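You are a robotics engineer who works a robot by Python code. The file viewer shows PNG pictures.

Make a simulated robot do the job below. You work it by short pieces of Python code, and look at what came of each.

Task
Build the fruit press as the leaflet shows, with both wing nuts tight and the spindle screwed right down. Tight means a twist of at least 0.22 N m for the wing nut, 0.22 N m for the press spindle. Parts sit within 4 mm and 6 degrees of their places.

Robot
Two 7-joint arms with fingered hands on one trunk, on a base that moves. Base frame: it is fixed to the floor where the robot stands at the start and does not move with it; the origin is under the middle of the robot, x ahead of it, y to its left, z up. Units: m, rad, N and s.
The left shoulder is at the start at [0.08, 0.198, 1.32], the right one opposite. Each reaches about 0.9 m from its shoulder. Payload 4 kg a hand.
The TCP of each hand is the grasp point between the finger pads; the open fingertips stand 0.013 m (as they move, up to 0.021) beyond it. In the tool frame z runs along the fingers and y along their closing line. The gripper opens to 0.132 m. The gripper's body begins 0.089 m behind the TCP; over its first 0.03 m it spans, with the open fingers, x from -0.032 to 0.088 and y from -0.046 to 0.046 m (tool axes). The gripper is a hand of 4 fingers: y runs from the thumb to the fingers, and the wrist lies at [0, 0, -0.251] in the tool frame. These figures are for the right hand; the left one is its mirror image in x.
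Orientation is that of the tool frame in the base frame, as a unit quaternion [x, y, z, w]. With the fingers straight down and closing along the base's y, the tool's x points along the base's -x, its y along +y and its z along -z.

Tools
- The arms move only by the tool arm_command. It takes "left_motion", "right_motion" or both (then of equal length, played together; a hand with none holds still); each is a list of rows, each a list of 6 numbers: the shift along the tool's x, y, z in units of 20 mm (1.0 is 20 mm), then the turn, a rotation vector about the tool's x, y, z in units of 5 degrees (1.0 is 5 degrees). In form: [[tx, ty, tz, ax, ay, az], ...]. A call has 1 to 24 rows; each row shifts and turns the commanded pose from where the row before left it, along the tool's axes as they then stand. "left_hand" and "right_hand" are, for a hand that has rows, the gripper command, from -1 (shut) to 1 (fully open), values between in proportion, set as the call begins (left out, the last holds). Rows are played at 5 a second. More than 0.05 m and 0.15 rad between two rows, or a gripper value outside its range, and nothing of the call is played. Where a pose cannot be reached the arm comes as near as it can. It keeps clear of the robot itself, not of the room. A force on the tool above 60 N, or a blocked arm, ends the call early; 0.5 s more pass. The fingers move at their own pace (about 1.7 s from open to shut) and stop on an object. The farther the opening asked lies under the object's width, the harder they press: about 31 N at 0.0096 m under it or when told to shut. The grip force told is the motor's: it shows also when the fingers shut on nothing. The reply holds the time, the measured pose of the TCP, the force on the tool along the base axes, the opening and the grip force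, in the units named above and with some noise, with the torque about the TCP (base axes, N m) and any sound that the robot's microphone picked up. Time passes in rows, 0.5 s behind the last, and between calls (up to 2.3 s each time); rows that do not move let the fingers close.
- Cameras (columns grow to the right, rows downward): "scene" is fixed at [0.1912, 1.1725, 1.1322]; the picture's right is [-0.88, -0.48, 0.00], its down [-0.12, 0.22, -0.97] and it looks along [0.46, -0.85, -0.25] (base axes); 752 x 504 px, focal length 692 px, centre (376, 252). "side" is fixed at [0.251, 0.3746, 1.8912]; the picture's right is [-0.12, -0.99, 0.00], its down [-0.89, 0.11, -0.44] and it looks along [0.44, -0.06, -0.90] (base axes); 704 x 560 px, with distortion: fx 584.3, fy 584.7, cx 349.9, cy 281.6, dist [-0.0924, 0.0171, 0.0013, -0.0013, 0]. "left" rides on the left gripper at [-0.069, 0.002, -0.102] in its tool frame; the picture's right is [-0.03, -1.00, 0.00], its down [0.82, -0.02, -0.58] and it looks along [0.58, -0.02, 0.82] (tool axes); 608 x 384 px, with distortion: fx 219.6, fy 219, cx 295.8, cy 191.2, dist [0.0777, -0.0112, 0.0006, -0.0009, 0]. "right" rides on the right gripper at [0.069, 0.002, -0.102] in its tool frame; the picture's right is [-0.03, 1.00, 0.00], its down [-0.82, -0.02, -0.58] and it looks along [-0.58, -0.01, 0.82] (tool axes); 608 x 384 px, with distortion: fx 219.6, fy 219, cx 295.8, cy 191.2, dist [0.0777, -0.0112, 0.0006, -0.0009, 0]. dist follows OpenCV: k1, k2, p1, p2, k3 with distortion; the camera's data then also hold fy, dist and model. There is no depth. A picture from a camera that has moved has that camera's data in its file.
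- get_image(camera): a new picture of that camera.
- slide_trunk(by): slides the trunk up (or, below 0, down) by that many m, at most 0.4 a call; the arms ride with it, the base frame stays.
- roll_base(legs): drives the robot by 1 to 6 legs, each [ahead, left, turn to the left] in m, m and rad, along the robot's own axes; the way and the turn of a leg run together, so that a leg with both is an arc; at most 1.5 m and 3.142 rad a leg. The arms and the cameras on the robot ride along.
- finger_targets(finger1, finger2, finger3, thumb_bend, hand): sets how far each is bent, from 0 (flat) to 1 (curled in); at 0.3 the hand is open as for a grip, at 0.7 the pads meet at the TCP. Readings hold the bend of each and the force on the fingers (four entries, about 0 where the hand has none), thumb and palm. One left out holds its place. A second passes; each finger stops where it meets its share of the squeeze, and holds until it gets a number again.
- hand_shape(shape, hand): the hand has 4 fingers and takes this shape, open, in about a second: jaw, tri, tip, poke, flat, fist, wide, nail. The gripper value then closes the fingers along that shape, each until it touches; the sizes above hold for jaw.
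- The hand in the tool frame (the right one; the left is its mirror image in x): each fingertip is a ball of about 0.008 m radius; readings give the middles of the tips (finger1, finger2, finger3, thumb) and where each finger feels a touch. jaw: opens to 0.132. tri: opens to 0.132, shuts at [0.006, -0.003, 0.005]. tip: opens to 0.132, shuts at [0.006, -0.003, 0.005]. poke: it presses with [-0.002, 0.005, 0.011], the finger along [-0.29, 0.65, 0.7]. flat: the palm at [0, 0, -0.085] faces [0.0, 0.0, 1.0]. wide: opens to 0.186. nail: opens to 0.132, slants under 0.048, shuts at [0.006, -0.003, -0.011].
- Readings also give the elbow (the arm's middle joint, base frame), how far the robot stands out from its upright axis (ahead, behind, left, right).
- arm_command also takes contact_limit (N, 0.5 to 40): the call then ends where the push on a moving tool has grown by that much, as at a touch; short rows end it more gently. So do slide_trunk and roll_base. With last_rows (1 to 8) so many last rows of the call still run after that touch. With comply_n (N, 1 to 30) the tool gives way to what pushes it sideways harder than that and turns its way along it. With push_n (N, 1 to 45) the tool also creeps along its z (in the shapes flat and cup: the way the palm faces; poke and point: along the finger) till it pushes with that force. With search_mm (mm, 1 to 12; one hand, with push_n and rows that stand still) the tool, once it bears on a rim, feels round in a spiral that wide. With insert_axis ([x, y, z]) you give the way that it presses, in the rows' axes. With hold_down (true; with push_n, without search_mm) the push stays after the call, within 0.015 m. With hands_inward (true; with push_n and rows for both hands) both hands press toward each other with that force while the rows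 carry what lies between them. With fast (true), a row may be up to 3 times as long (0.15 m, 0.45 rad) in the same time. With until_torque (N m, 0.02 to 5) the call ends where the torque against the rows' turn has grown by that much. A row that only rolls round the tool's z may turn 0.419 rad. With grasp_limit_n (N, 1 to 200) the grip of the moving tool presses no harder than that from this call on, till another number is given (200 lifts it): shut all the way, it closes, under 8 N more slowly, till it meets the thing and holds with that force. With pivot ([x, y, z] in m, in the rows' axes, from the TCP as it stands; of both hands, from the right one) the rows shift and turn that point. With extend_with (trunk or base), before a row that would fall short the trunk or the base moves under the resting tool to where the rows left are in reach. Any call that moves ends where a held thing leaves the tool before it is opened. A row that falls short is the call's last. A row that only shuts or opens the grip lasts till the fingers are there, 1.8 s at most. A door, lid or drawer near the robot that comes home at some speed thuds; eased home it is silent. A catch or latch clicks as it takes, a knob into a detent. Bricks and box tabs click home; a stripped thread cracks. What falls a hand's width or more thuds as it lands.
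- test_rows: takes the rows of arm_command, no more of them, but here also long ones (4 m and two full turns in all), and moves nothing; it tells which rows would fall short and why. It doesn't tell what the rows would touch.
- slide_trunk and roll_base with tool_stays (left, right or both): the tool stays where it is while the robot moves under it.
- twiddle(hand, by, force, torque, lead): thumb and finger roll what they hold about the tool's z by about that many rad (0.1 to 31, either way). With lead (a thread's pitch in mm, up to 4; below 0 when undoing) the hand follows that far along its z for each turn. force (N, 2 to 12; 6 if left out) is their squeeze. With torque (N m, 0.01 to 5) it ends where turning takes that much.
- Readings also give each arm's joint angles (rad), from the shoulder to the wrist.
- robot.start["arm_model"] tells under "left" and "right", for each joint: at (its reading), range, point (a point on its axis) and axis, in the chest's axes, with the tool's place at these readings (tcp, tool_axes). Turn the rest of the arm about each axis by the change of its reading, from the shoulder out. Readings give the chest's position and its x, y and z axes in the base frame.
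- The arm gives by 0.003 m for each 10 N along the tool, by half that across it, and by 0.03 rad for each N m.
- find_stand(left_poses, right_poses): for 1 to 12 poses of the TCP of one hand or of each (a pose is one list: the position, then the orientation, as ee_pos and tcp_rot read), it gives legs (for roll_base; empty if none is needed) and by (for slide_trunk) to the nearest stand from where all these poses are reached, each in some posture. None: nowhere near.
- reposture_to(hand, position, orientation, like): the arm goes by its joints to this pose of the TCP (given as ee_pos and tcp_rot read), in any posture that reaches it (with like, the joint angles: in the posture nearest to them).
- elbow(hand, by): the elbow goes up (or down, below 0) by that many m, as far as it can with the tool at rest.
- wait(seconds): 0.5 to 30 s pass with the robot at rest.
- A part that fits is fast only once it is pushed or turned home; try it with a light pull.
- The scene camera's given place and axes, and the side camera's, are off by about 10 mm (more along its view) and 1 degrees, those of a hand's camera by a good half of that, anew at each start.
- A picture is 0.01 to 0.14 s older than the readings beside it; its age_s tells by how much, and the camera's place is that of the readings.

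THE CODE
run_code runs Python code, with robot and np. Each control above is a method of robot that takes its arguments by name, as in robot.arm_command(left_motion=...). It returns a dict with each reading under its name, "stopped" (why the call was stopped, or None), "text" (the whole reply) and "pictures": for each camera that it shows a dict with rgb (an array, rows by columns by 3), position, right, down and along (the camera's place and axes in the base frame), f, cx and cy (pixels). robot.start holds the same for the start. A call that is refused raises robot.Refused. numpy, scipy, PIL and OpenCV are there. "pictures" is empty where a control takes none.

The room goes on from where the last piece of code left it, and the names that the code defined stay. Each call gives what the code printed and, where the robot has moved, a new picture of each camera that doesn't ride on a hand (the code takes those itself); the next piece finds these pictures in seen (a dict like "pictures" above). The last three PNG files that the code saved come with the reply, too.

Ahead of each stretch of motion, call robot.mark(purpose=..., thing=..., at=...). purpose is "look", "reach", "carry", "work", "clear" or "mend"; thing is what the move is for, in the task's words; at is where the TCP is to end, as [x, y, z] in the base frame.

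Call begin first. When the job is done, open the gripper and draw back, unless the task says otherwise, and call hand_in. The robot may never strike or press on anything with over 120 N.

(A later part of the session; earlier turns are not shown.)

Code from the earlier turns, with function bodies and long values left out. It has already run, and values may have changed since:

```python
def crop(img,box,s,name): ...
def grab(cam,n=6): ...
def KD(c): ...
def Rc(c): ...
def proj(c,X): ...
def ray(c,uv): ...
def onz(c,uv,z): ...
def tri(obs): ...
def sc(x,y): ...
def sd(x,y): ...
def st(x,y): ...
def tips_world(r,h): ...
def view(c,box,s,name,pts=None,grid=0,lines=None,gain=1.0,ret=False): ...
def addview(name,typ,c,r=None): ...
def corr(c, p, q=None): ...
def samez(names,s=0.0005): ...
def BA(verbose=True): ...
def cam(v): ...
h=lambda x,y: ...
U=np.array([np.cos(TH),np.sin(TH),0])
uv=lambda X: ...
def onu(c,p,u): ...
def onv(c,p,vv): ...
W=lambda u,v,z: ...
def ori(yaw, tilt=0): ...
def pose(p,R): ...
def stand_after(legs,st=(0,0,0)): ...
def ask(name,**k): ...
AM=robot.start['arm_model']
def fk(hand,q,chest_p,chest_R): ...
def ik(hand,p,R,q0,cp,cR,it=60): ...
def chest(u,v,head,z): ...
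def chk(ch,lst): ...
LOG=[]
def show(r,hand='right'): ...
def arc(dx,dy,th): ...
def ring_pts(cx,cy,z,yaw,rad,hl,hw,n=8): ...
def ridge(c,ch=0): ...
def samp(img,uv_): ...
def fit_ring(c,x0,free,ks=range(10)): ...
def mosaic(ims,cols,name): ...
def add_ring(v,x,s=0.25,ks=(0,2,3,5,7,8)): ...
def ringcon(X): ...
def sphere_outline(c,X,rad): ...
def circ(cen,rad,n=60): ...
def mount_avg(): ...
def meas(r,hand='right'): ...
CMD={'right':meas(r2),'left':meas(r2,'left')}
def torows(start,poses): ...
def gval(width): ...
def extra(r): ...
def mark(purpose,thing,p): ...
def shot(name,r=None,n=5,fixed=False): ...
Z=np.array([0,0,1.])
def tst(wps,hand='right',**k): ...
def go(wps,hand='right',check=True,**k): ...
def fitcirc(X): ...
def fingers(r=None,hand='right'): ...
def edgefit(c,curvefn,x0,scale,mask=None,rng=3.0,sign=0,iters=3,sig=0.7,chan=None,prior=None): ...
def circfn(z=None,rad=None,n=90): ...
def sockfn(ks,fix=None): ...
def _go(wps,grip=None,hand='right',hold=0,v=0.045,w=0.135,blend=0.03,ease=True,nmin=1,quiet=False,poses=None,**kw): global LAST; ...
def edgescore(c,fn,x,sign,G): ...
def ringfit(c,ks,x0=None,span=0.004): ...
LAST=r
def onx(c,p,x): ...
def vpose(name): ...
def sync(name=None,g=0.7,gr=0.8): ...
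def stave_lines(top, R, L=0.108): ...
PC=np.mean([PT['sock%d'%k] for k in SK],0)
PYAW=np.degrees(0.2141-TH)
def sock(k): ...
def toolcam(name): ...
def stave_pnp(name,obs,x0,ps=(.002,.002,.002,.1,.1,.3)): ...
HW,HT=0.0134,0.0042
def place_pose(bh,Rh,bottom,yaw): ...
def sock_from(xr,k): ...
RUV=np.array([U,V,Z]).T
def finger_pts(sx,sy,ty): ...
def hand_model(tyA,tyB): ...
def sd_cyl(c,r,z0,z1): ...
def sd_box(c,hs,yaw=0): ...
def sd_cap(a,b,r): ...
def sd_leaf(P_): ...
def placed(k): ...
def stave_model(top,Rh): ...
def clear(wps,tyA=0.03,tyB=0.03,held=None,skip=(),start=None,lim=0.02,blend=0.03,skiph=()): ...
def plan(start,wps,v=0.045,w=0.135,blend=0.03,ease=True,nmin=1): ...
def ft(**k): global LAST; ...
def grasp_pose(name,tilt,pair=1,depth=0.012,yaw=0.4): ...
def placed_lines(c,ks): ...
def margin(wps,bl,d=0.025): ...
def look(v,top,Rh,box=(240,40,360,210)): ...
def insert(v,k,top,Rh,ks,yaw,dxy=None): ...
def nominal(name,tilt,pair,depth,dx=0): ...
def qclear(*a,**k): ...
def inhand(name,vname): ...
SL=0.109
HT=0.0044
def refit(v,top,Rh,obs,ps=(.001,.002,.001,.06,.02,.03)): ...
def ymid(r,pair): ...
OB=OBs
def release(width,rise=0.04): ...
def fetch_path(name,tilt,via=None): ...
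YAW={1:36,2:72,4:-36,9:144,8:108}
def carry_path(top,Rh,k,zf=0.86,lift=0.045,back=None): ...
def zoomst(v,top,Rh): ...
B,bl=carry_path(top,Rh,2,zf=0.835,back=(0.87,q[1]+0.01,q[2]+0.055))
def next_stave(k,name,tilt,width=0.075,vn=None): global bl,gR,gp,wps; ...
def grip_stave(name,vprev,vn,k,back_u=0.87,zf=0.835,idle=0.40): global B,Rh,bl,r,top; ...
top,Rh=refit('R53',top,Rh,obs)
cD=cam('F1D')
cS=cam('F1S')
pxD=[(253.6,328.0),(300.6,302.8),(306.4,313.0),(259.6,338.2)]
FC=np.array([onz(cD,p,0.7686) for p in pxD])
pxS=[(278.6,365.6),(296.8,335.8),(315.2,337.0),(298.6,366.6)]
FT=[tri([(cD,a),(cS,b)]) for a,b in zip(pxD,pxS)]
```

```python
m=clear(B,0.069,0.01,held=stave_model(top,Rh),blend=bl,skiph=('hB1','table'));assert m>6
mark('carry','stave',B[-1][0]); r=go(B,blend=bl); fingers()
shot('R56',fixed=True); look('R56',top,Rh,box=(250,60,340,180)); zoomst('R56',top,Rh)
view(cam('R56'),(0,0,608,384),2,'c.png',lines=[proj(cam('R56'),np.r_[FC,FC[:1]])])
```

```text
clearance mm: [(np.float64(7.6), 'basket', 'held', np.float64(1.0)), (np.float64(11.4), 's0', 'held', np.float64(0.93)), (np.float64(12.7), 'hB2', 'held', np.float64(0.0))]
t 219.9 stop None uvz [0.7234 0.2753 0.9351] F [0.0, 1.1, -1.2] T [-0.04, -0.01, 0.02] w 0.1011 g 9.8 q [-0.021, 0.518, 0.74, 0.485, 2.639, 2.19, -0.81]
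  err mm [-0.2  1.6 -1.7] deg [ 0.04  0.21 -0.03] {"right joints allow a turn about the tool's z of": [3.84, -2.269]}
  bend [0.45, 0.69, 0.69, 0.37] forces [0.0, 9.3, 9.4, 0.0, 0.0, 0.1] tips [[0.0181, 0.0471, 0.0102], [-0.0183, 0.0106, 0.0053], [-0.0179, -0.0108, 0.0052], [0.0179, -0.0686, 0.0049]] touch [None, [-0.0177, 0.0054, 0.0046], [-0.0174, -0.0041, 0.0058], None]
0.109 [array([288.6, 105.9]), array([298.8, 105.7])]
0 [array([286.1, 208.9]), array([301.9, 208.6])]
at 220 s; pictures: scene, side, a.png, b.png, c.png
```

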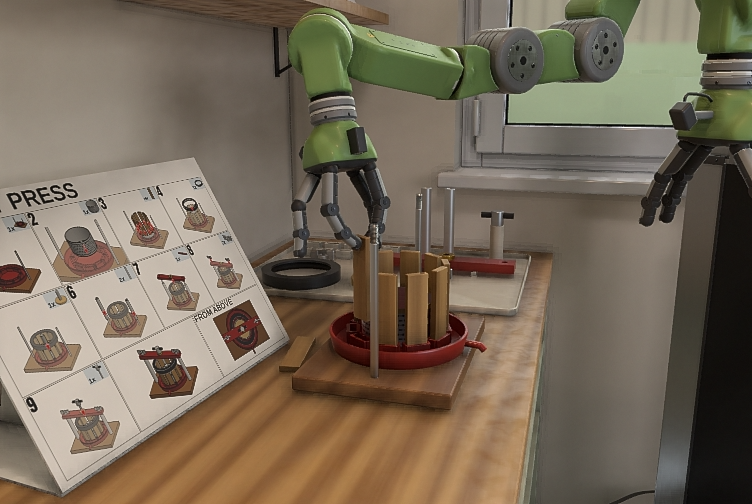

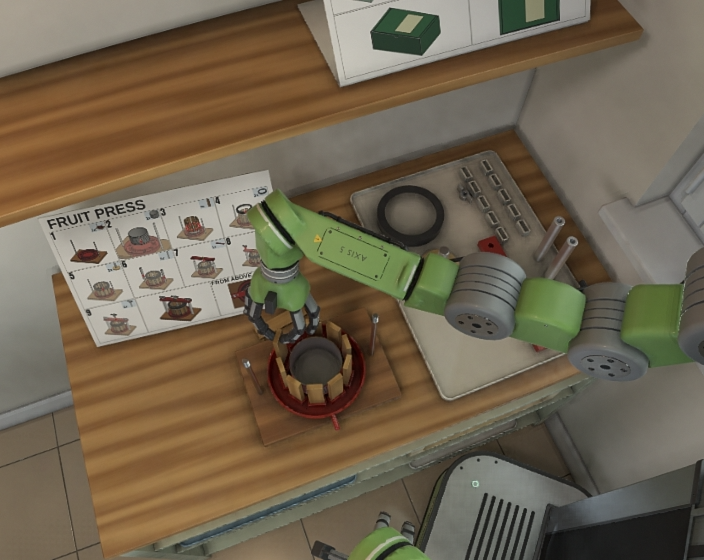

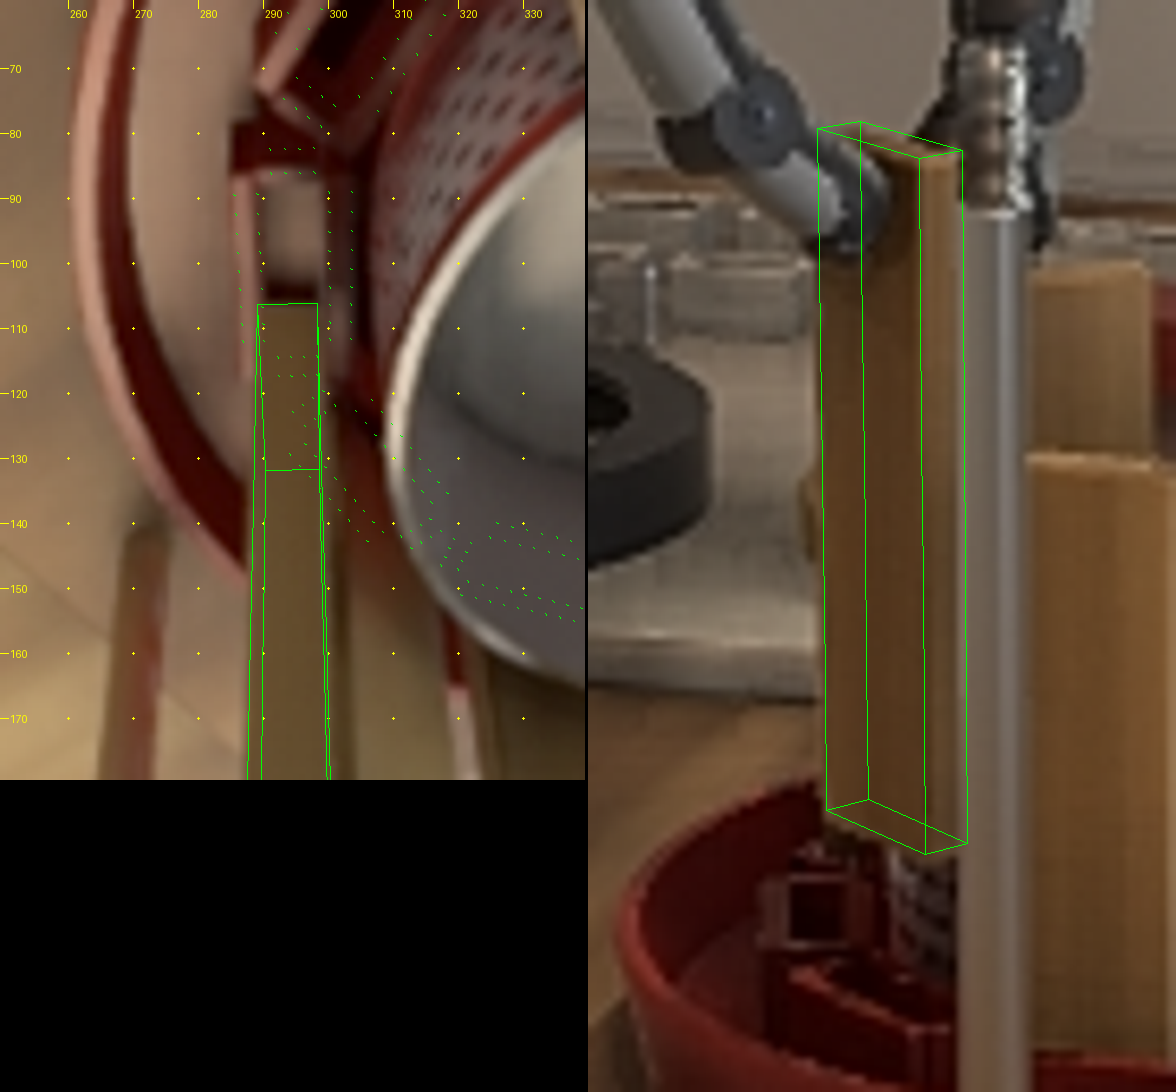

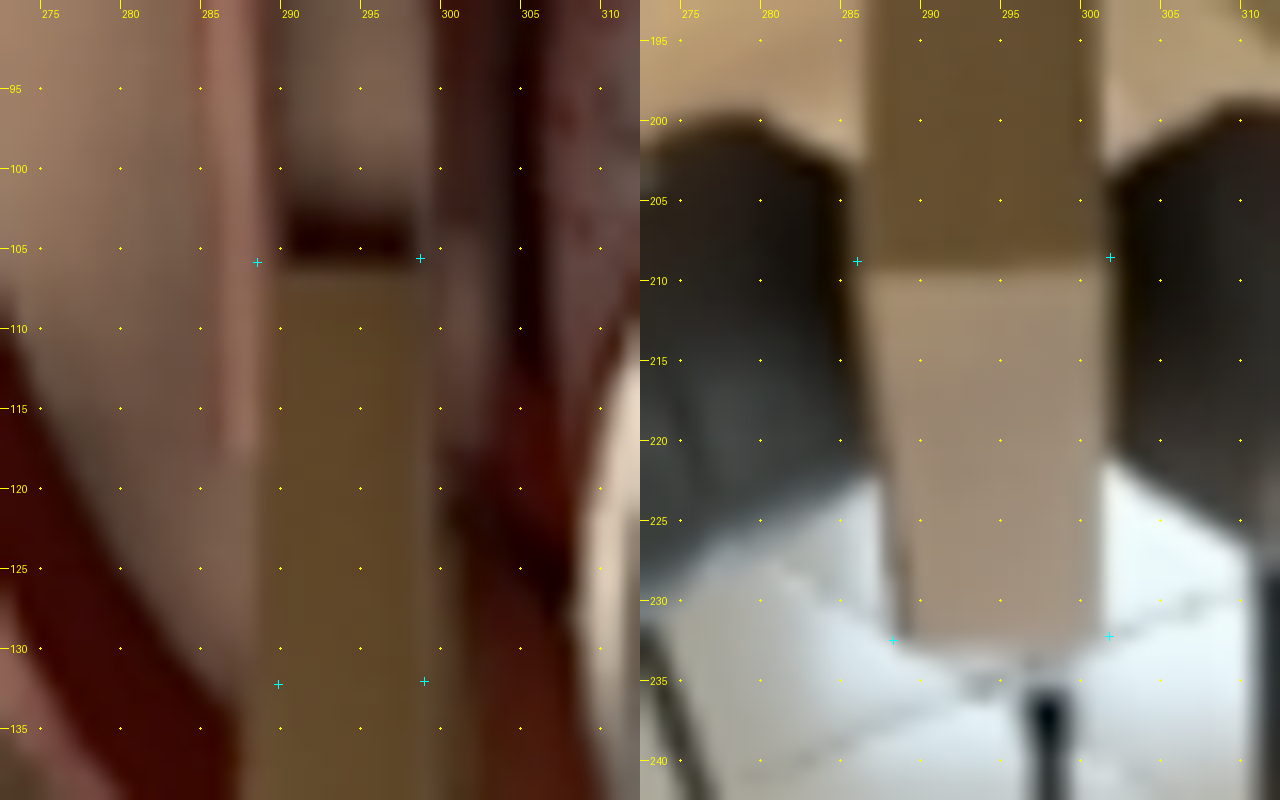

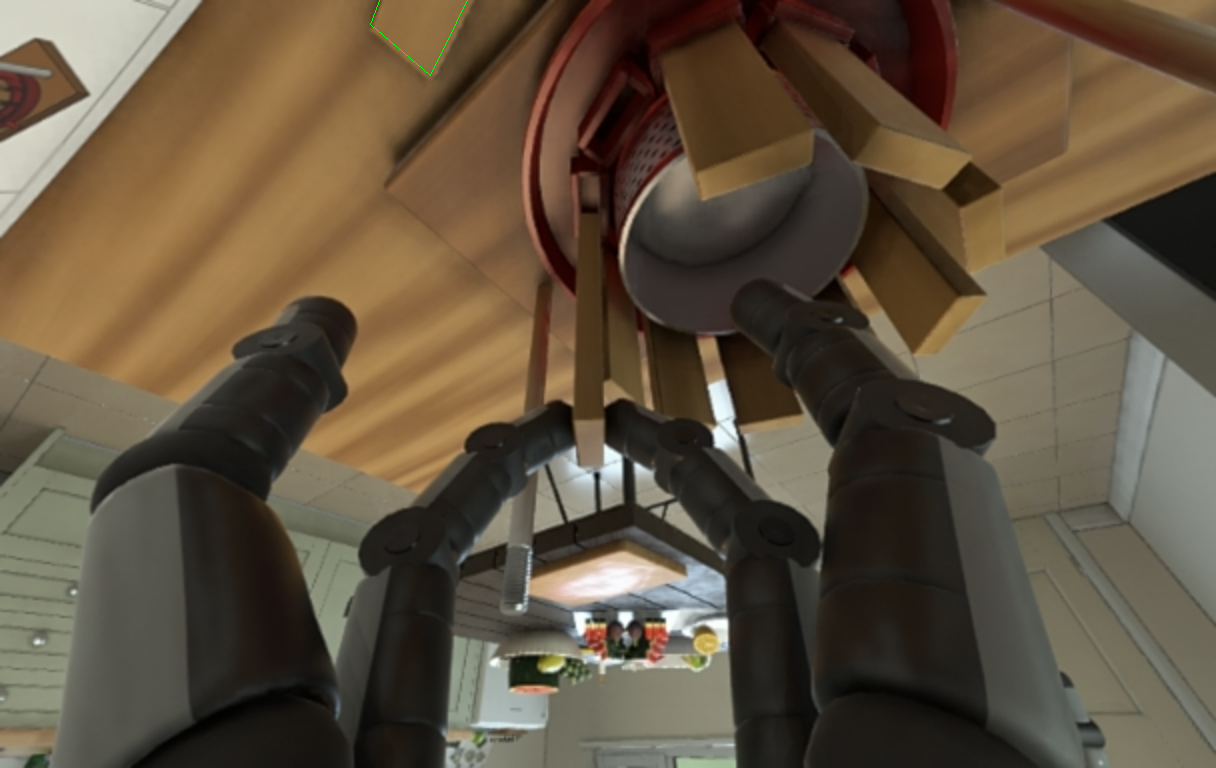

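```python
obs=[((HW,-HT,SL),(288.9,106.4)),((HW,HT,SL),(298.9,106.2)),((HW,-HT,0),(285.9,209.6)),((HW,HT,0),(302.0,209.3)),((-HW,-HT,0),(288.2,233.2)),((-HW,HT,0),(301.7,233.0))]
top,Rh=refit('R56',top,Rh,obs)
mark('work','stave',CMD['right'][0]-0.047*Z)
z=insert('R56',9,top,Rh,[9],PYAW+YAW[9],dxy=(0.0001,0.0001))
```

```text
in hand [-0.0192 -0.0002 -0.0027] [-0.2587 15.0449  0.269 ] was [-0.0189 -0.0001 -0.0023] [-0.1681 15.0936  0.1298] res 0.3
offset [  1.8374  -2.2866 -28.4829]
t 222.7 stop stopped in row 11 (right hand): the force on the tool changed by as much as was asked; the commanded pose now lies on the row's line, as far along as the tool got uvz [0.7254 0.2721 0.8889] F [0.2, -0.1, 0.6] T [-0.02, 0.0, 0.02] w 0.1011 g 8.9 q [-0.016, 0.522, 0.63, 0.506, 2.71, 2.056, -0.761]
  err mm [ 1.6 -1.7 -0. ] deg [-0.1  -0.17 -0.04] {"right joints allow a turn about the tool's z of": [3.84, -2.269]}
  bend [0.45, 0.69, 0.69, 0.37] forces [0.1, 8.7, 8.8, 0.0, 0.0, 0.0] tips [[0.0181, 0.0471, 0.0102], [-0.0183, 0.0106, 0.0053], [-0.0182, -0.0091, 0.0056], [0.0179, -0.0686, 0.0049]] touch [None, [-0.0183, 0.0045, 0.0051], [-0.0182, -0.0042, 0.0046], None]
foot z 0.7874
at 223 s; pictures: scene, side
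```

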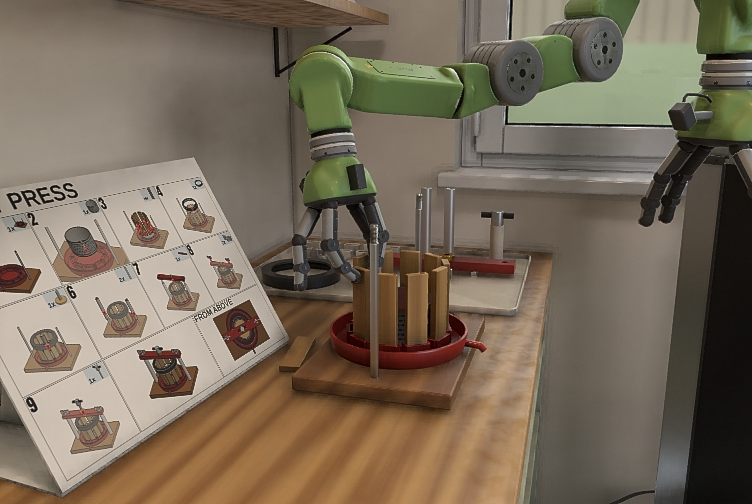

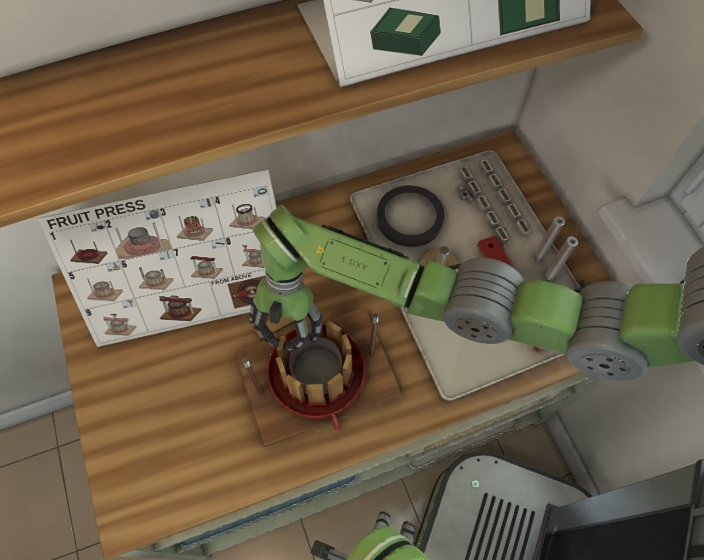

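```python
placed(9)
FQ=np.array([X for X,e in FT]);FQ[:,2]=0.7688
Eend=(FQ[1]+FQ[2])/2;Efoot=(FQ[0]+FQ[3])/2;sdir=(Efoot-Eend)/np.linalg.norm(Efoot-Eend);sang=np.degrees(np.arctan2(uv(sdir)[1],uv(sdir)[0]));print(uv(Eend),uv(Efoot),sang,np.linalg.norm(Efoot-Eend))
OB['board']=sd_box((PC_uv:=uv(PC))[:2].tolist()+[0.7705],(0.105,0.14,0.0105),PYAW)
cD=cam('F1D');print('board corners',[uv(onz(cD,p,0.781)).round(4) for p in [(234.5,350.5),(363,306),(401,695/6+280),(264,444)]])
cp=np.array(LAST['chest position']);cR=np.array(LAST['chest axes']).T
q0=np.array(LAST['right_joint angles'])
def lie_grasp(pair,t,d=0.005,h=0.008):
    R=ori(sang+(180 if pair==-1 else 0),-t if pair==-1 else t)
    ball=np.r_[(Eend+d*sdir)[:2],0.760+h];p=ball-R@np.array([pair*0.018,0,0.005])
    # stave frame: z along the stave (top->foot), x across width, y thickness
    zs=sdir;ys=Z;xs=np.cross(ys,zs);Rs=np.c_[xs,ys,zs];tp_=np.r_[Eend[:2],0.7644]
    return p,R,R.T@(tp_-p),R.T@Rs
def stand_pose(top,Rh,k,inward,zf):
    rad=(sock(k)-PC)*[1,1,0];rad/=np.linalg.norm(rad);ys=-rad if inward else rad;zs=-Z;Rs=np.c_[np.cross(ys,zs),ys,zs]
    R=Rs@Rh.T;return np.r_[sock(k)[:2],zf]-R@(top+Rh[:,2]*SL),R
rs=np.random.RandomState(0);rngq=np.array(AM['right']['range'])
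def sols(p,R,n=30,cp_=None,cR_=None):
    out=[]
    for i in range(n):
        q,e=ik('right',p,R,q0 if i==0 else rs.uniform(rngq[:,0],rngq[:,1])*0.6+0.4*q0,cp if cp_ is None else cp_,cR if cR_ is None else cR_)
        if e<1e-3: out.append(q)
    return np.array(out)
for pair,t in ((1,40),(1,45),(1,50),(-1,45),(-1,60)):
    p,R,tp_,Rh_=lie_grasp(pair,t);print('pair',pair,t,uv(p).round(3))
    S=sols(p,R);print(' pick',len(S),S[:1].round(2), S[np.argsort(np.abs(S-q0).sum(1))[:1]].round(2) if len(S) else '')
    clear([(p,R)],0.03,0.03,start=(p+0.05*Z,R))
    for inw in (1,0):
        p2,R2=stand_pose(tp_,Rh_,8,inw,0.801);S=sols(p2,R2);print(' place inward',inw,len(S),S[:1].round(2))
        clear([(p2,R2)],0.02 if pair==1 else 0.005,0.005 if pair==1 else 0.02,start=(p2+0.1*Z,R2))
```

```text
[0.8177 0.2125 0.7688] [0.799  0.3207 0.7688] 99.84203646257328 0.10985283263892638
board corners [array([0.7737, 0.3729, 0.781 ]), array([0.7727, 0.0971, 0.781 ]), array([0.57  , 0.0978, 0.781 ]), array([0.5763, 0.3728, 0.781 ])]
pair 1 40 [0.815 0.228 0.783]
 pick 16 [[ 0.3   0.53  0.08  0.79 -2.85  1.44 -0.25]] [[ 0.3   0.46  0.65  0.04 -2.69  1.21 -0.36]]
clearance mm: [(np.float64(-10.9), 'leaflet', 'fingerA-1', np.float64(1.0)), (np.float64(-6.9), 'board', 'fingerA+1', np.float64(1.0)), (np.float64(-6.0), 'table', 'fingerA+1', np.float64(1.0)), (np.float64(-0.8), 'pan', 'fingerB+1', np.float64(1.0))]
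 place inward 1 28 [[-0.42 -0.27  0.94  1.03  2.01  1.42 -0.93]]
clearance mm: [(np.float64(0.4), 's7', 'fingerA+1', np.float64(1.0)), (np.float64(0.4), 's9', 'fingerA-1', np.float64(1.0)), (np.float64(8.0), 's1', 'fingerB-1', np.float64(1.0)), (np.float64(8.0), 's5', 'fingerB+1', np.float64(1.0)), (np.float64(8.8), 's0', 'fingerB-1', np.float64(1.0)), (np.float64(8.8), 's6', 'fingerB+1', np.float64(1.0))]
 place inward 0 0 []
clearance mm: [(np.float64(3.4), 's7', 'fingerA-1', np.float64(1.0)), (np.float64(3.4), 's9', 'fingerA+1', np.float64(1.0))]
pair 1 45 [0.815 0.226 0.784]
 pick 11 [[ 0.34  0.61 -0.11  0.88  1.21 -1.43 -2.65]] [[ 0.34  0.46  0.29  0.57 -2.71  1.38 -0.35]]
clearance mm: [(np.float64(-10.9), 'leaflet', 'fingerA-1', np.float64(1.0)), (np.float64(-7.6), 'board', 'fingerA+1', np.float64(1.0)), (np.float64(-6.0), 'table', 'fingerA+1', np.float64(1.0)), (np.float64(0.3), 'pan', 'fingerB+1', np.float64(1.0))]
 place inward 1 30 [[-0.39 -0.26  0.98  1.01  2.08  1.49 -1.03]]
clearance mm: [(np.float64(0.4), 's7', 'fingerA+1', np.float64(1.0)), (np.float64(0.4), 's9', 'fingerA-1', np.float64(1.0)), (np.float64(10.7), 's0', 'fingerB-1', np.float64(1.0)), (np.float64(10.7), 's6', 'fingerB+1', np.float64(1.0)), (np.float64(11.3), 's1', 'fingerB-1', np.float64(1.0)), (np.float64(11.3), 's5', 'fingerB+1', np.float64(1.0))]
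 place inward 0 0 []
clearance mm: [(np.float64(3.4), 's7', 'fingerA-1', np.float64(1.0)), (np.float64(3.4), 's9', 'fingerA+1', np.float64(1.0))]
pair 1 50 [0.816 0.225 0.785]
 pick 16 [[ 0.37  0.75 -0.38  0.94  1.32 -1.41 -2.76]] [[ 0.37  0.49  0.53  0.07 -2.48  1.25 -0.57]]
clearance mm: [(np.float64(-10.9), 'leaflet', 'fingerA-1', np.float64(1.0)), (np.float64(-7.7), 'board', 'fingerA+1', np.float64(1.0)), (np.float64(-6.0), 'table', 'fingerA+1', np.float64(1.0)), (np.float64(1.5), 'pan', 'fingerB+1', np.float64(1.0))]
 place inward 1 24 [[-0.36 -0.23  1.01  0.98  2.14  1.56 -1.13]]
clearance mm: [(np.float64(0.4), 's7', 'fingerA+1', np.float64(1.0)), (np.float64(0.4), 's9', 'fingerA-1', np.float64(1.0)), (np.float64(12.5), 's0', 'fingerB-1', np.float64(1.0)), (np.float64(12.5), 's6', 'fingerB+1', np.float64(1.0)), (np.float64(15.2), 's1', 'fingerB-1', np.float64(1.0)), (np.float64(15.2), 's5', 'fingerB+1', np.float64(1.0))]
 place inward 0 0 []
clearance mm: [(np.float64(3.4), 's7', 'fingerA-1', np.float64(1.0)), (np.float64(3.4), 's9', 'fingerA+1', np.float64(1.0)), (np.float64(6.5), 'shelf', 'wrist', np.float64(0.0))]
pair -1 45 [0.815 0.226 0.784]
 pick 14 [[ 0.34  0.49  0.17  0.68  1.21 -1.4   0.46]] [[ 0.34  0.47  0.61  0.04  1.23 -1.22  0.21]]
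clearance mm: [(np.float64(-10.9), 'leaflet', 'fingerB+1', np.float64(1.0)), (np.float64(-7.6), 'board', 'fingerB-1', np.float64(1.0)), (np.float64(-6.0), 'table', 'fingerB+1', np.float64(1.0)), (np.float64(0.3), 'pan', 'fingerA-1', np.float64(1.0))]
 place inward 1 27 [[-0.39 -0.12  0.67  1.28  2.06  1.58  2.02]]
clearance mm: [(np.float64(0.4), 's7', 'fingerB-1', np.float64(1.0)), (np.float64(0.4), 's9', 'fingerB+1', np.float64(1.0)), (np.float64(10.7), 's0', 'fingerA+1', np.float64(1.0)), (np.float64(10.7), 's6', 'fingerA-1', np.float64(1.0)), (np.float64(11.3), 's1', 'fingerA+1', np.float64(1.0)), (np.float64(11.3), 's5', 'fingerA-1', np.float64(1.0)), (np.float64(18.1), 's3', 'camera', np.float64(1.0))]
 place inward 0 0 []
clearance mm: [(np.float64(3.4), 's7', 'fingerB+1', np.float64(1.0)), (np.float64(3.4), 's9', 'fingerB-1', np.float64(1.0))]
pair -1 60 [0.816 0.222 0.786]
 pick 16 [[ 0.42  0.61  0.18  0.26 -2.33  1.34  2.39]] [[ 0.42  0.61  0.19  0.24  1.57 -1.34 -0.01]]
clearance mm: [(np.float64(-10.9), 'leaflet', 'fingerB+1', np.float64(1.0)), (np.float64(-8.6), 'board', 'fingerB-1', np.float64(1.0)), (np.float64(-6.0), 'table', 'fingerB+1', np.float64(1.0)), (np.float64(4.1), 'pan', 'fingerA-1', np.float64(1.0))]
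 place inward 1 24 [[-0.3  -0.02  0.74  1.18  2.18  1.85  1.75]]
clearance mm: [(np.float64(0.4), 's7', 'fingerB-1', np.float64(1.0)), (np.float64(0.4), 's9', 'fingerB+1', np.float64(1.0)), (np.float64(15.6), 's0', 'fingerA+1', np.float64(1.0)), (np.float64(15.6), 's6', 'fingerA-1', np.float64(1.0))]
 place inward 0 0 []
clearance mm: [(np.float64(-21.7), 'shelf', 'wrist', np.float64(0.0)), (np.float64(3.4), 's7', 'fingerB+1', np.float64(1.0)), (np.float64(3.4), 's9', 'fingerB-1', np.float64(1.0))]
at 223 s; pictures: none, as the robot has not moved
```

```python
cD=cam('F1D');cS=cam('F1S')
print('leaflet corner',[ (uv(X).round(4),e) for X,e in [tri([(cD,(295.7,301.0)),(cS,(289.0,339.5))])]])
print('leaflet top right',[ (uv(X).round(4),e) for X,e in [tri([(cD,(269.5,170.5)),(cS,(194.5,158.0))])]])
print('leaflet foot left',[ (uv(X).round(4),e) for X,e in [tri([(cD,(98.5,346.5)),(cS,(60.5,496.0))])]])
print('tray left edge',[uv(onz(cD,p,0.772)).round(3) for p in [(351,198),(400,305),(441,396)]])
OB['board']=sd_box((0.6725,0.235,0.7705),(0.1008,0.138,0.0105),0)
def lie_grasp(pair,t,E,ang,d=0.005,h=0.008):
    s_=W(np.cos(np.radians(ang)),np.sin(np.radians(ang)),0)
    R=ori(ang+(180 if pair==-1 else 0),-t if pair==-1 else t)
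    ball=np.r_[(E+d*s_)[:2],0.760+h];p=ball-R@np.array([pair*0.018,0,0.005])
    Rs=np.c_[np.cross(Z,s_),Z,s_];tp_=np.r_[E[:2],0.7644]
    return p,R,R.T@(tp_-p),R.T@Rs
p0,R0c=CMD['right']
for ang in (100,80,60,40):
    for t in (20,30,45):
        p,R,_,_=lie_grasp(1,t,W(0.833,0.125,0),ang)
        S=sols(p,R,n=25);S=S[(S[:,4]>0)&(S[:,5]>0)] if len(S) else S
        print(ang,t,len(S),S[np.argsort(S[:,4])[:1]].round(2) if len(S) else '',tst([(p0+0.07*Z,R0c),(p+0.12*Z,R),(p,R)],v=0.1,w=0.3))
```

```text
leaflet corner [(array([0.8403, 0.2225, 0.7654]), [array([-0., -0.]), array([0., 0.])])]
leaflet top right [(array([0.9876, 0.202 , 1.0234]), [array([-0.2, -0.2]), array([0.3, 0.2])])]
leaflet foot left [(array([0.8909, 0.6381, 0.7612]), [array([-0.4, -0.4]), array([1.2, 0.5])])]
tray left edge [array([1.038, 0.022, 0.772]), array([0.751, 0.022, 0.772]), array([0.543, 0.023, 0.772])]
100 20 0  row 7, 8 (row 7: joint 5 at its end (1 is at the shoulder); short by 0.008 m and 0.0 rad; another posture of the arm reaches the last pose; with extend_with the robot looks for a place from which the rows are in reach)
100 30 0  row 5, 6, 7, 8 (row 5: joint 5 at its end (1 is at the shoulder); short by 0.01 m and 0.052 rad; another posture of the arm reaches the last pose; with extend_with the robot looks for a place from which the rows are in reach)
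100 45 0  row 4, 5, 6, 7, 8, 9 (row 4: joint 5 at its end (1 is at the shoulder); short by 0.006 m and 0.035 rad; another posture of the arm reaches the last pose; with extend_with the robot looks for a place from which the rows are in reach)
80 20 0  row 9 (row 9: joint 3, 5 at its end (1 is at the shoulder); short by 0.012 m and 0.017 rad; another posture of the arm reaches the last pose; with extend_with the robot looks for a place from which the rows are in reach)
80 30 0  row 7, 8, 9 (row 7: joint 3, 5 at its end (1 is at the shoulder); short by 0.057 m and 0.017 rad; another posture of the arm reaches the last pose; with extend_with the robot looks for a place from which the rows are in reach)
80 45 0  row 5, 6, 7, 8, 9, 10 (row 5: joint 5 at its end (1 is at the shoulder); short by 0.03 m and 0.192 rad; another posture of the arm reaches the last pose; with extend_with the robot looks for a place from which the rows are in reach)
60 20 14 [[ 0.26  0.52 -0.25  1.38  2.83  1.6   0.6 ]] None
60 30 0  row 9, 10 (row 9: joint 3, 5 at its end (1 is at the shoulder); short by 0.042 m and 0.017 rad; another posture of the arm reaches the last pose; with extend_with the robot looks for a place from which the rows are in reach)
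60 45 0  row 5, 6, 7, 8, 9, 10, 11 (row 5: joint 5 at its end (1 is at the shoulder); short by 0.005 m and 0.035 rad; another posture of the arm reaches the last pose; with extend_with the robot looks for a place from which the rows are in reach)
40 20 12 [[ 0.21  0.43 -0.12  1.35  2.71  1.57  1.02]] None
40 30 15 [[ 0.22  0.35 -0.23  1.55  2.81  1.36  1.09]] None
40 45 0  row 7, 8, 10, 11, 12 (row 7: joint 5 at its end (1 is at the shoulder); short by 0.021 m and 0.209 rad; another posture of the arm reaches the last pose; with extend_with the robot looks for a place from which the rows are in reach)
at 223 s; pictures: scene, side
```

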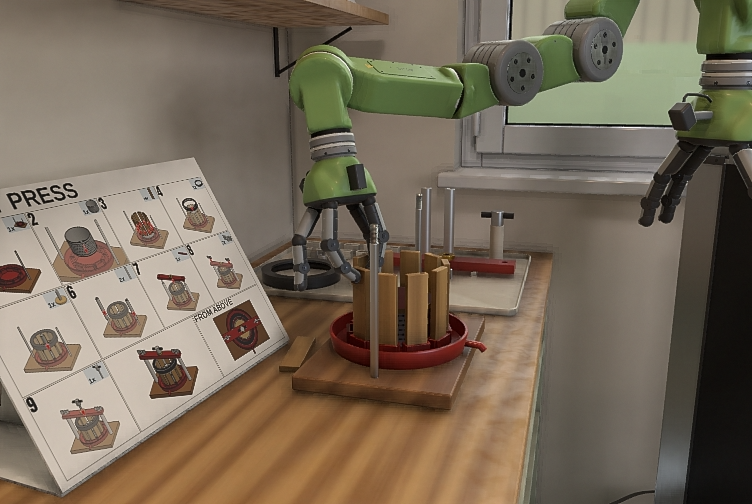

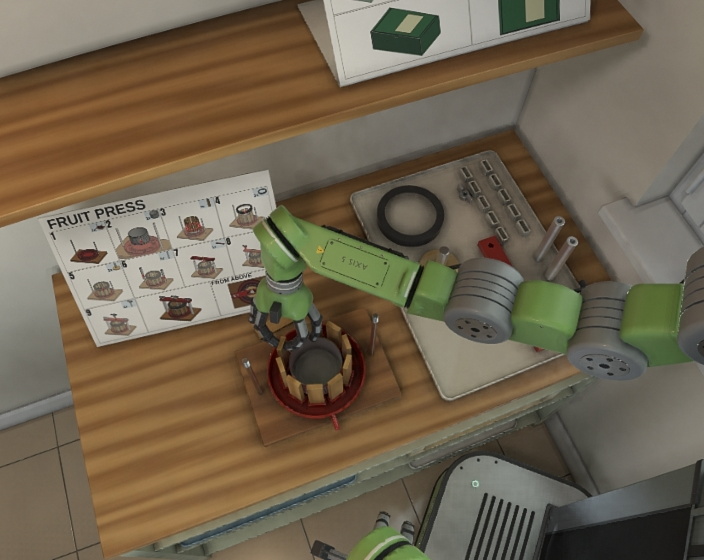

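```python
LA=np.array([0.8403,0.2225,0.7654]);LB=np.array([0.9876,0.202,1.0234]);LC=np.array([0.8909,0.6381,0.7612])
e1=(LC-LA)/np.linalg.norm(LC-LA);e2=LB-LA;e2-=e1*(e2@e1);L2=np.linalg.norm(e2);e2/=L2;e3=np.cross(e1,e2);e3*=np.sign(e3[0])
def sd_leaf(P):
    Q=P-LA;a=np.c_[Q@e1-0.21,Q@e2-(L2-0.006)/2,Q@e3-0.03];d=np.abs(a)-[0.21,(L2+0.006)/2,0.03]
    return np.linalg.norm(np.maximum(d,0),axis=1)+np.minimum(d.max(1),0)
OB['leaflet']=sd_leaf
OB['table']=lambda P:P[:,2]-0.760
OB['tray']=sd_box((0.79,-0.17,0.766),(0.26,0.192,0.012),0)
E0=np.r_[Eend[:2],0]
for pair,t in ((-1,50),(-1,55),(-1,60)):
    for d in (0.006,0.010):
        p,R,_,_=lie_grasp(pair,t,E0,sang,d=d,h=0.0167);p=p-0.002*U
        print(pair,t,d,end=' ');clear([(p,R)],0.008,0.008,start=(p+0.05*Z,R),skip=('tray',))
E1=E0-0.09*sdir
p,R,tp_,Rh_=lie_grasp(-1,55,E1,sang);clear([(p,R)],0.03,0.03,start=(p+0.05*Z,R))
S=sols(p,R,n=40);print(S[(S[:,5]<0)].round(2))
p2,R2=stand_pose(tp_,Rh_,8,1,0.801);S=sols(p2,R2,n=40);print(S[(S[:,5]<0)].round(2))
```

```text
-1 50 0.006 clearance mm: [(np.float64(3.7), 'leaflet', 'fingerB+1', np.float64(1.0)), (np.float64(7.9), 'board', 'fingerB-1', np.float64(1.0)), (np.float64(8.7), 'table', 'fingerB+1', np.float64(1.0)), (np.float64(13.5), 'pan', 'fingerA-1', np.float64(1.0))]
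-1 50 0.01 clearance mm: [(np.float64(1.4), 'leaflet', 'fingerB+1', np.float64(1.0)), (np.float64(7.4), 'board', 'fingerB-1', np.float64(1.0)), (np.float64(8.7), 'table', 'fingerB+1', np.float64(1.0)), (np.float64(12.6), 'pan', 'fingerA-1', np.float64(1.0))]
-1 55 0.006 clearance mm: [(np.float64(4.0), 'leaflet', 'fingerB+1', np.float64(1.0)), (np.float64(7.1), 'board', 'fingerB-1', np.float64(1.0)), (np.float64(8.7), 'table', 'fingerB+1', np.float64(1.0)), (np.float64(14.6), 'pan', 'fingerA-1', np.float64(1.0))]
-1 55 0.01 clearance mm: [(np.float64(1.4), 'leaflet', 'fingerB+1', np.float64(1.0)), (np.float64(6.5), 'board', 'fingerB-1', np.float64(1.0)), (np.float64(8.7), 'table', 'fingerB+1', np.float64(1.0)), (np.float64(13.7), 'pan', 'fingerA-1', np.float64(1.0))]
-1 60 0.006 clearance mm: [(np.float64(4.4), 'leaflet', 'fingerB+1', np.float64(1.0)), (np.float64(6.0), 'board', 'fingerB-1', np.float64(1.0)), (np.float64(8.7), 'table', 'fingerB+1', np.float64(1.0)), (np.float64(15.8), 'pan', 'fingerA-1', np.float64(1.0))]
-1 60 0.01 clearance mm: [(np.float64(1.5), 'leaflet', 'fingerB+1', np.float64(1.0)), (np.float64(5.5), 'board', 'fingerB-1', np.float64(1.0)), (np.float64(8.7), 'table', 'fingerB+1', np.float64(1.0)), (np.float64(14.7), 'pan', 'fingerA-1', np.float64(1.0))]
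clearance mm: [(np.float64(0.0), 'table', 'fingerB+1', np.float64(1.0)), (np.float64(10.0), 'board', 'fingerB-1', np.float64(1.0))]
[[ 0.58  0.37  0.48  0.31  1.47 -1.52  0.14]
 [ 0.58  0.52 -0.05  0.83  1.48 -1.62  0.3 ]
 [ 0.58  0.41  0.59  0.07  1.47 -1.46  0.03]
 [ 0.58  0.37  0.5   0.28  1.47 -1.52  0.13]
 [ 0.58  0.37  0.43  0.39  1.47 -1.54  0.17]
 [ 0.58  0.63 -0.26  0.95  1.48 -1.63  0.31]
 [ 0.58  0.51 -0.02  0.81  1.48 -1.62  0.3 ]
 [ 0.58  0.43  0.17  0.66  1.47 -1.6   0.27]
 [ 0.58  0.39  0.57  0.13  1.47 -1.48  0.06]
 [ 0.58  0.37  0.5   0.28  1.47 -1.52  0.13]
 [ 0.58  0.42  0.22  0.62  1.47 -1.59  0.25]
 [ 0.58  0.52 -0.04  0.83  1.48 -1.62  0.3 ]
 [ 0.58  0.38  0.54  0.2   1.47 -1.5   0.09]
 [ 0.58  0.41  0.59  0.06  1.47 -1.46  0.02]
 [ 0.58  0.42  0.6   0.04  1.47 -1.45  0.01]
 [ 0.58  0.68 -0.36  0.98  1.48 -1.62  0.3 ]
 [ 0.58  0.69 -0.39  1.    1.48 -1.62  0.3 ]
 [ 0.58  0.38  0.54  0.21  1.47 -1.5   0.1 ]
 [ 0.58  0.49  0.01  0.79  1.47 -1.62  0.3 ]
 [ 0.58  0.39  0.57  0.14  1.47 -1.48  0.06]]
[[-0.33 -0.25  1.19  0.79  0.   -1.58 -0.23]
 [-0.33  0.11  0.36  1.49  0.14 -1.85 -0.21]
 [-0.33 -0.31  1.66  0.15 -0.13 -1.32 -0.21]
 [-0.33  0.25  0.08  1.66  0.16 -1.89 -0.2 ]
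 [-0.33 -0.07  0.74  1.2   0.09 -1.75 -0.22]
 [-0.33 -0.29  1.33  0.63 -0.03 -1.51 -0.23]
 [-0.33  0.22  0.14  1.63  0.15 -1.89 -0.2 ]
 [-0.33 -0.31  1.47  0.45 -0.07 -1.44 -0.22]
 [-0.33 -0.32  1.59  0.27 -0.11 -1.37 -0.21]
 [-0.33 -0.14  0.91  1.06  0.06 -1.69 -0.22]
 [-0.33 -0.32  1.54  0.35 -0.09 -1.4  -0.22]
 [-0.33 -0.31  1.61  0.24 -0.11 -1.36 -0.21]
 [-0.33 -0.3   1.37  0.58 -0.04 -1.49 -0.22]]
at 223 s; pictures: none, as the robot has not moved
```

```python
p0,R0c=CMD['right']
pd,Rd,_,_=lie_grasp(-1,55,E0,sang-12,d=0.009,h=0.0167);pd=np.r_[(E0+0.009*sdir-0.0015*U)[:2],0.7767]-Rd@np.array([-0.018,0,0.005])
clear([(pd,Rd)],0.008,0.008,start=(pd+0.05*Z,Rd))
def wp(wr,yaw,tilt):
    R=ori(yaw,tilt);return (W(*wr)+0.251*R[:,2],R)
p2,R2=stand_pose(tp_,Rh_,8,1,0.90)
for tl in (45,50,55,60,65,70,80):
    A=[(p0+0.09*Z,R0c),wp((0.69,0.12,1.20),175,-30),wp((0.68,0.05,1.15),200,-tl),wp((0.72,0.0,1.12),240,-tl),(pd+0.1*Z,Rd),(pd,Rd)]
    print(tl,tst(A,v=0.1,w=0.3),'|',tst(A+[(pd+0.15*Z,Rd),(p2,R2)],v=0.2,w=0.5))
```

```text
clearance mm: [(np.float64(3.5), 'board', 'fingerB-1', np.float64(1.0)), (np.float64(5.8), 'pan', 'fingerB-1', np.float64(1.0)), (np.float64(7.4), 'leaflet', 'fingerB+1', np.float64(1.0)), (np.float64(8.7), 'table', 'fingerB+1', np.float64(1.0))]
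45 row 9, 10, 11, 12, 13, 14 (row 9: joint 5 at its end (1 is at the shoulder); short by 0.011 m and 0.122 rad; another posture of the arm reaches the last pose; with extend_with the robot looks for a place from which the rows are in reach) | row 6, 7, 8, 9, 10, 11, 12, 13, 14, 15 (row 6: joint 5 at its end (1 is at the shoulder); short by 0.021 m and 0.209 rad; another posture of the arm reaches the last pose; with extend_with the robot looks for a place from which the rows are in reach)
50 row 10, 11, 12, 13, 14, 15 (row 10: joint 5 at its end (1 is at the shoulder); short by 0.03 m and 0.279 rad; another posture of the arm reaches the last pose; with extend_with the robot looks for a place from which the rows are in reach) | row 6, 7, 8, 9, 10, 11, 12, 13, 14, 15 (row 6: joint 5 at its end (1 is at the shoulder); short by 0.025 m and 0.227 rad; another posture of the arm reaches the last pose; with extend_with the robot looks for a place from which the rows are in reach)
55 row 10, 11, 12, 13, 14, 15 (row 10: joint 5 at its end (1 is at the shoulder); short by 0.035 m and 0.297 rad; another posture of the arm reaches the last pose; with extend_with the robot looks for a place from which the rows are in reach) | row 6, 7, 8, 9, 10, 11, 12, 13, 14, 15 (row 6: joint 5 at its end (1 is at the shoulder); short by 0.031 m and 0.279 rad; another posture of the arm reaches the last pose; with extend_with the robot looks for a place from which the rows are in reach)
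60 row 9, 10, 11, 12, 13, 14, 15 (row 9: joint 5 at its end (1 is at the shoulder); short by 0.008 m and 0.07 rad; another posture of the arm reaches the last pose; with extend_with the robot looks for a place from which the rows are in reach) | row 6, 7, 8, 9, 10, 11, 12, 13, 14, 15 (row 6: joint 5 at its end (1 is at the shoulder); short by 0.035 m and 0.279 rad; another posture of the arm reaches the last pose; with extend_with the robot looks for a place from which the rows are in reach)
65 row 9, 10, 11, 12, 13, 14, 15 (row 9: joint 5 at its end (1 is at the shoulder); short by 0.009 m and 0.087 rad; another posture of the arm reaches the last pose; with extend_with the robot looks for a place from which the rows are in reach) | row 6, 7, 8, 9, 10, 11, 12, 13, 14, 15, 16 (row 6: joint 5 at its end (1 is at the shoulder); short by 0.008 m and 0.087 rad; another posture of the arm reaches the last pose; with extend_with the robot looks for a place from which the rows are in reach)
70 row 10, 11, 12, 13, 14, 15, 16 (row 10: joint 5 at its end (1 is at the shoulder); short by 0.033 m and 0.227 rad; another posture of the arm reaches the last pose; with extend_with the robot looks for a place from which the rows are in reach) | row 6, 7, 8, 9, 10, 11, 12, 13, 14, 15, 16 (row 6: joint 5 at its end (1 is at the shoulder); short by 0.009 m and 0.087 rad; another posture of the arm reaches the last pose; with extend_with the robot looks for a place from which the rows are in reach)
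80 row 10, 11, 12, 13, 14, 15, 16, 17 (row 10: joint 5 at its end (1 is at the shoulder); short by 0.011 m and 0.087 rad; another posture of the arm reaches the last pose; with extend_with the robot looks for a place from which the rows are in reach) | row 6, 7, 8, 9, 10, 11, 12, 13, 14, 15, 16 (row 6: joint 5 at its end (1 is at the shoulder); short by 0.004 m and 0.035 rad; another posture of the arm reaches the last pose; with extend_with the robot looks for a place from which the rows are in reach)
at 223 s; pictures: scene, side
```

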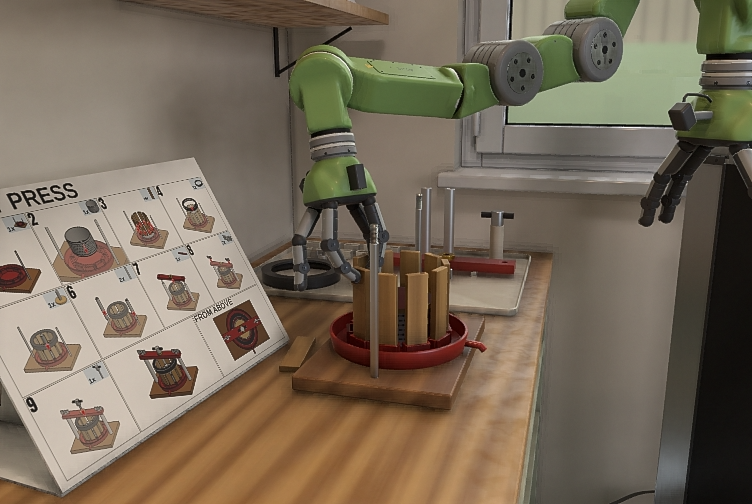

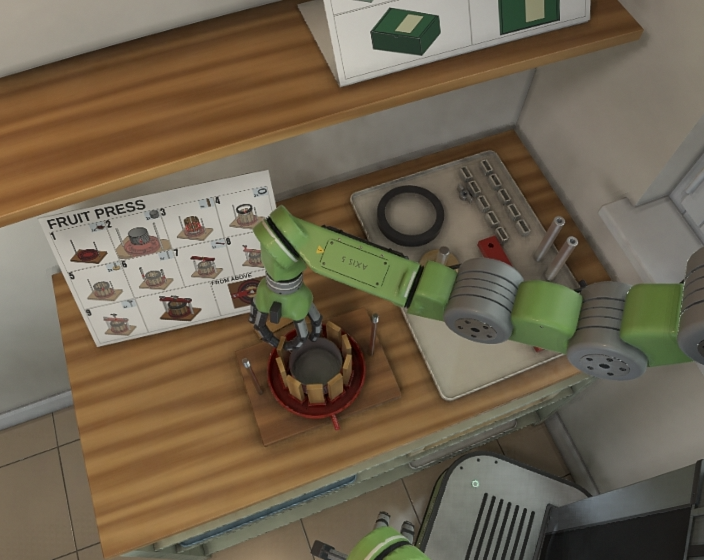

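```python
def pclear(poses,tyA,tyB,lim=0.06,skip=(),held=None):
    S_,N=hand_model(tyA,tyB)
    if held is not None: S_=np.r_[S_,np.array(held)];N=N+['held']*len(held)
    N=np.array(N);P_=np.concatenate([(p+S_[:,:3]@R.T)@RUV for p,R in poses]);rad=np.tile(S_[:,3],len(poses));NN=np.tile(N,len(poses));out=[]
    for n,f in OB.items():
        if n in skip: continue
        d=f(P_)-rad;i=d.argmin()
        if d[i]<lim: out.append((float(round(d[i]*1000,1)),n,str(NN[i]),float(round(i//len(S_)/(len(poses)-1+1e-9),2))))
    out.sort();return out
def track(poses,q):
    for p,R in poses: q,e=ik('right',p,R,q,cp,cR)
    return q,e
def simflip(Spre,S,E):
    qs,e=track(plan(CMD['right'],Spre+[S],v=0.02,w=0.05),q0)
    qe,e2=ik('right',E[0],E[1],np.r_[qs[:4],1.5,-1.0,0.2],cp,cR)
    P_=[fk('right',qs+(qe-qs)*t,cp,cR)[:2] for t in np.linspace(0,1,21)]
    X=np.array([p for p,_ in P_]);d=E[0]-S[0];tt=np.clip((X-S[0])@d/(d@d),0,1);dev=np.linalg.norm(X-S[0]-tt[:,None]*d,axis=1).max()
    print('qs',qs.round(2),round(e,4),'qe',qe.round(2),round(e2,4),'dev',dev.round(3));print(np.array([uv(x) for x in X[::4]]).round(2).tolist());print(pclear(P_,0.03,0.03,lim=0.1))
    return qs,qe
Spre=[(p0+0.08*Z,R0c)]
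for S,E in [((W(0.72,0.25,1.03),ori(160,0)),(W(0.72,0.22,1.05),ori(270,-60))),
            (wp((0.60,0.14,1.17),200,-60),wp((0.62,0.08,1.15),265,-65)),
            (wp((0.62,0.10,1.17),190,-50),wp((0.68,0.03,1.15),265,-65)),
            (wp((0.62,0.14,1.20),185,-40),wp((0.66,0.05,1.15),265,-65))]:
    print('S',uv(S[0]).round(3),'E',uv(E[0]).round(3),tst(Spre+[S]));simflip(Spre,S,E)
```

```text
S [0.72 0.25 1.03] E [0.72 0.22 1.05] None
qs [-0.12  0.43  1.18  0.31  2.19  2.46 -1.24] 0.0 qe [ 0.29 -0.63  1.64  0.83  1.34 -1.51  0.96] 0.0002 dev 0.322
[[0.72, 0.25, 1.03], [0.91, 0.19, 1.07], [0.99, 0.18, 1.19], [0.94, 0.24, 1.27], [0.82, 0.28, 1.2], [0.72, 0.22, 1.05]]
[(-24.9, 'shelf', 'camera', 0.35), (70.6, 'leaflet', 'fingerB-1', 0.25), (80.5, 'rodL', 'fingerB-1', 0.0), (86.1, 'rodR', 'fingerB-1', 1.0), (91.8, 'wallB', 'fingerA+1', 0.4)]
S [0.804 0.214 1.044] E [0.64  0.307 1.044] None
qs [-0.2  -0.38  1.2   1.17  2.12  1.35 -1.27] 0.0 qe [-0.06 -0.71  1.51  1.03  0.99 -1.06  1.09] 0.0 dev 0.201
[[0.8, 0.21, 1.04], [0.84, 0.22, 1.15], [0.8, 0.26, 1.23], [0.74, 0.31, 1.23], [0.67, 0.34, 1.16], [0.64, 0.31, 1.04]]
[(22.9, 'shelf', 'fingerA+1', 0.35), (60.9, 'rodL', 'fingerB+1', 1.0), (95.3, 'rodR', 'box', 0.0)]
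S [0.809 0.133 1.009] E [0.7   0.257 1.044] None
qs [-0.1  -0.51  1.29  1.19  2.12  1.55 -1.32] 0.0 qe [ 0.17 -0.68  1.53  0.97  1.21 -1.24  0.95] 0.0 dev 0.227
[[0.81, 0.13, 1.01], [0.88, 0.14, 1.12], [0.87, 0.18, 1.21], [0.81, 0.24, 1.23], [0.75, 0.28, 1.16], [0.7, 0.26, 1.04]]
[(-8.8, 'shelf', 'fingerA+1', 0.5), (69.3, 'rodR', 'box', 0.0), (95.0, 'rodL', 'fingerB-1', 1.0)]
S [0.781 0.154 1.008] E [0.68  0.277 1.044] None
qs [-0.16 -0.4   1.39  1.    2.03  1.84 -1.36] 0.0 qe [ 0.09 -0.75  1.65  0.87  1.15 -1.13  0.94] 0.0 dev 0.244
[[0.78, 0.15, 1.01], [0.87, 0.15, 1.11], [0.87, 0.19, 1.21], [0.82, 0.26, 1.24], [0.74, 0.3, 1.17], [0.68, 0.28, 1.04]]
[(-14.7, 'shelf', 'fingerA+1', 0.5), (78.7, 'rodR', 'box', 1.0), (81.6, 'rodL', 'fingerB-1', 1.0), (94.8, 's7', 'fingerB-1', 0.0), (97.0, 's6', 'fingerB-1', 0.0)]
at 223 s; pictures: scene, side
```

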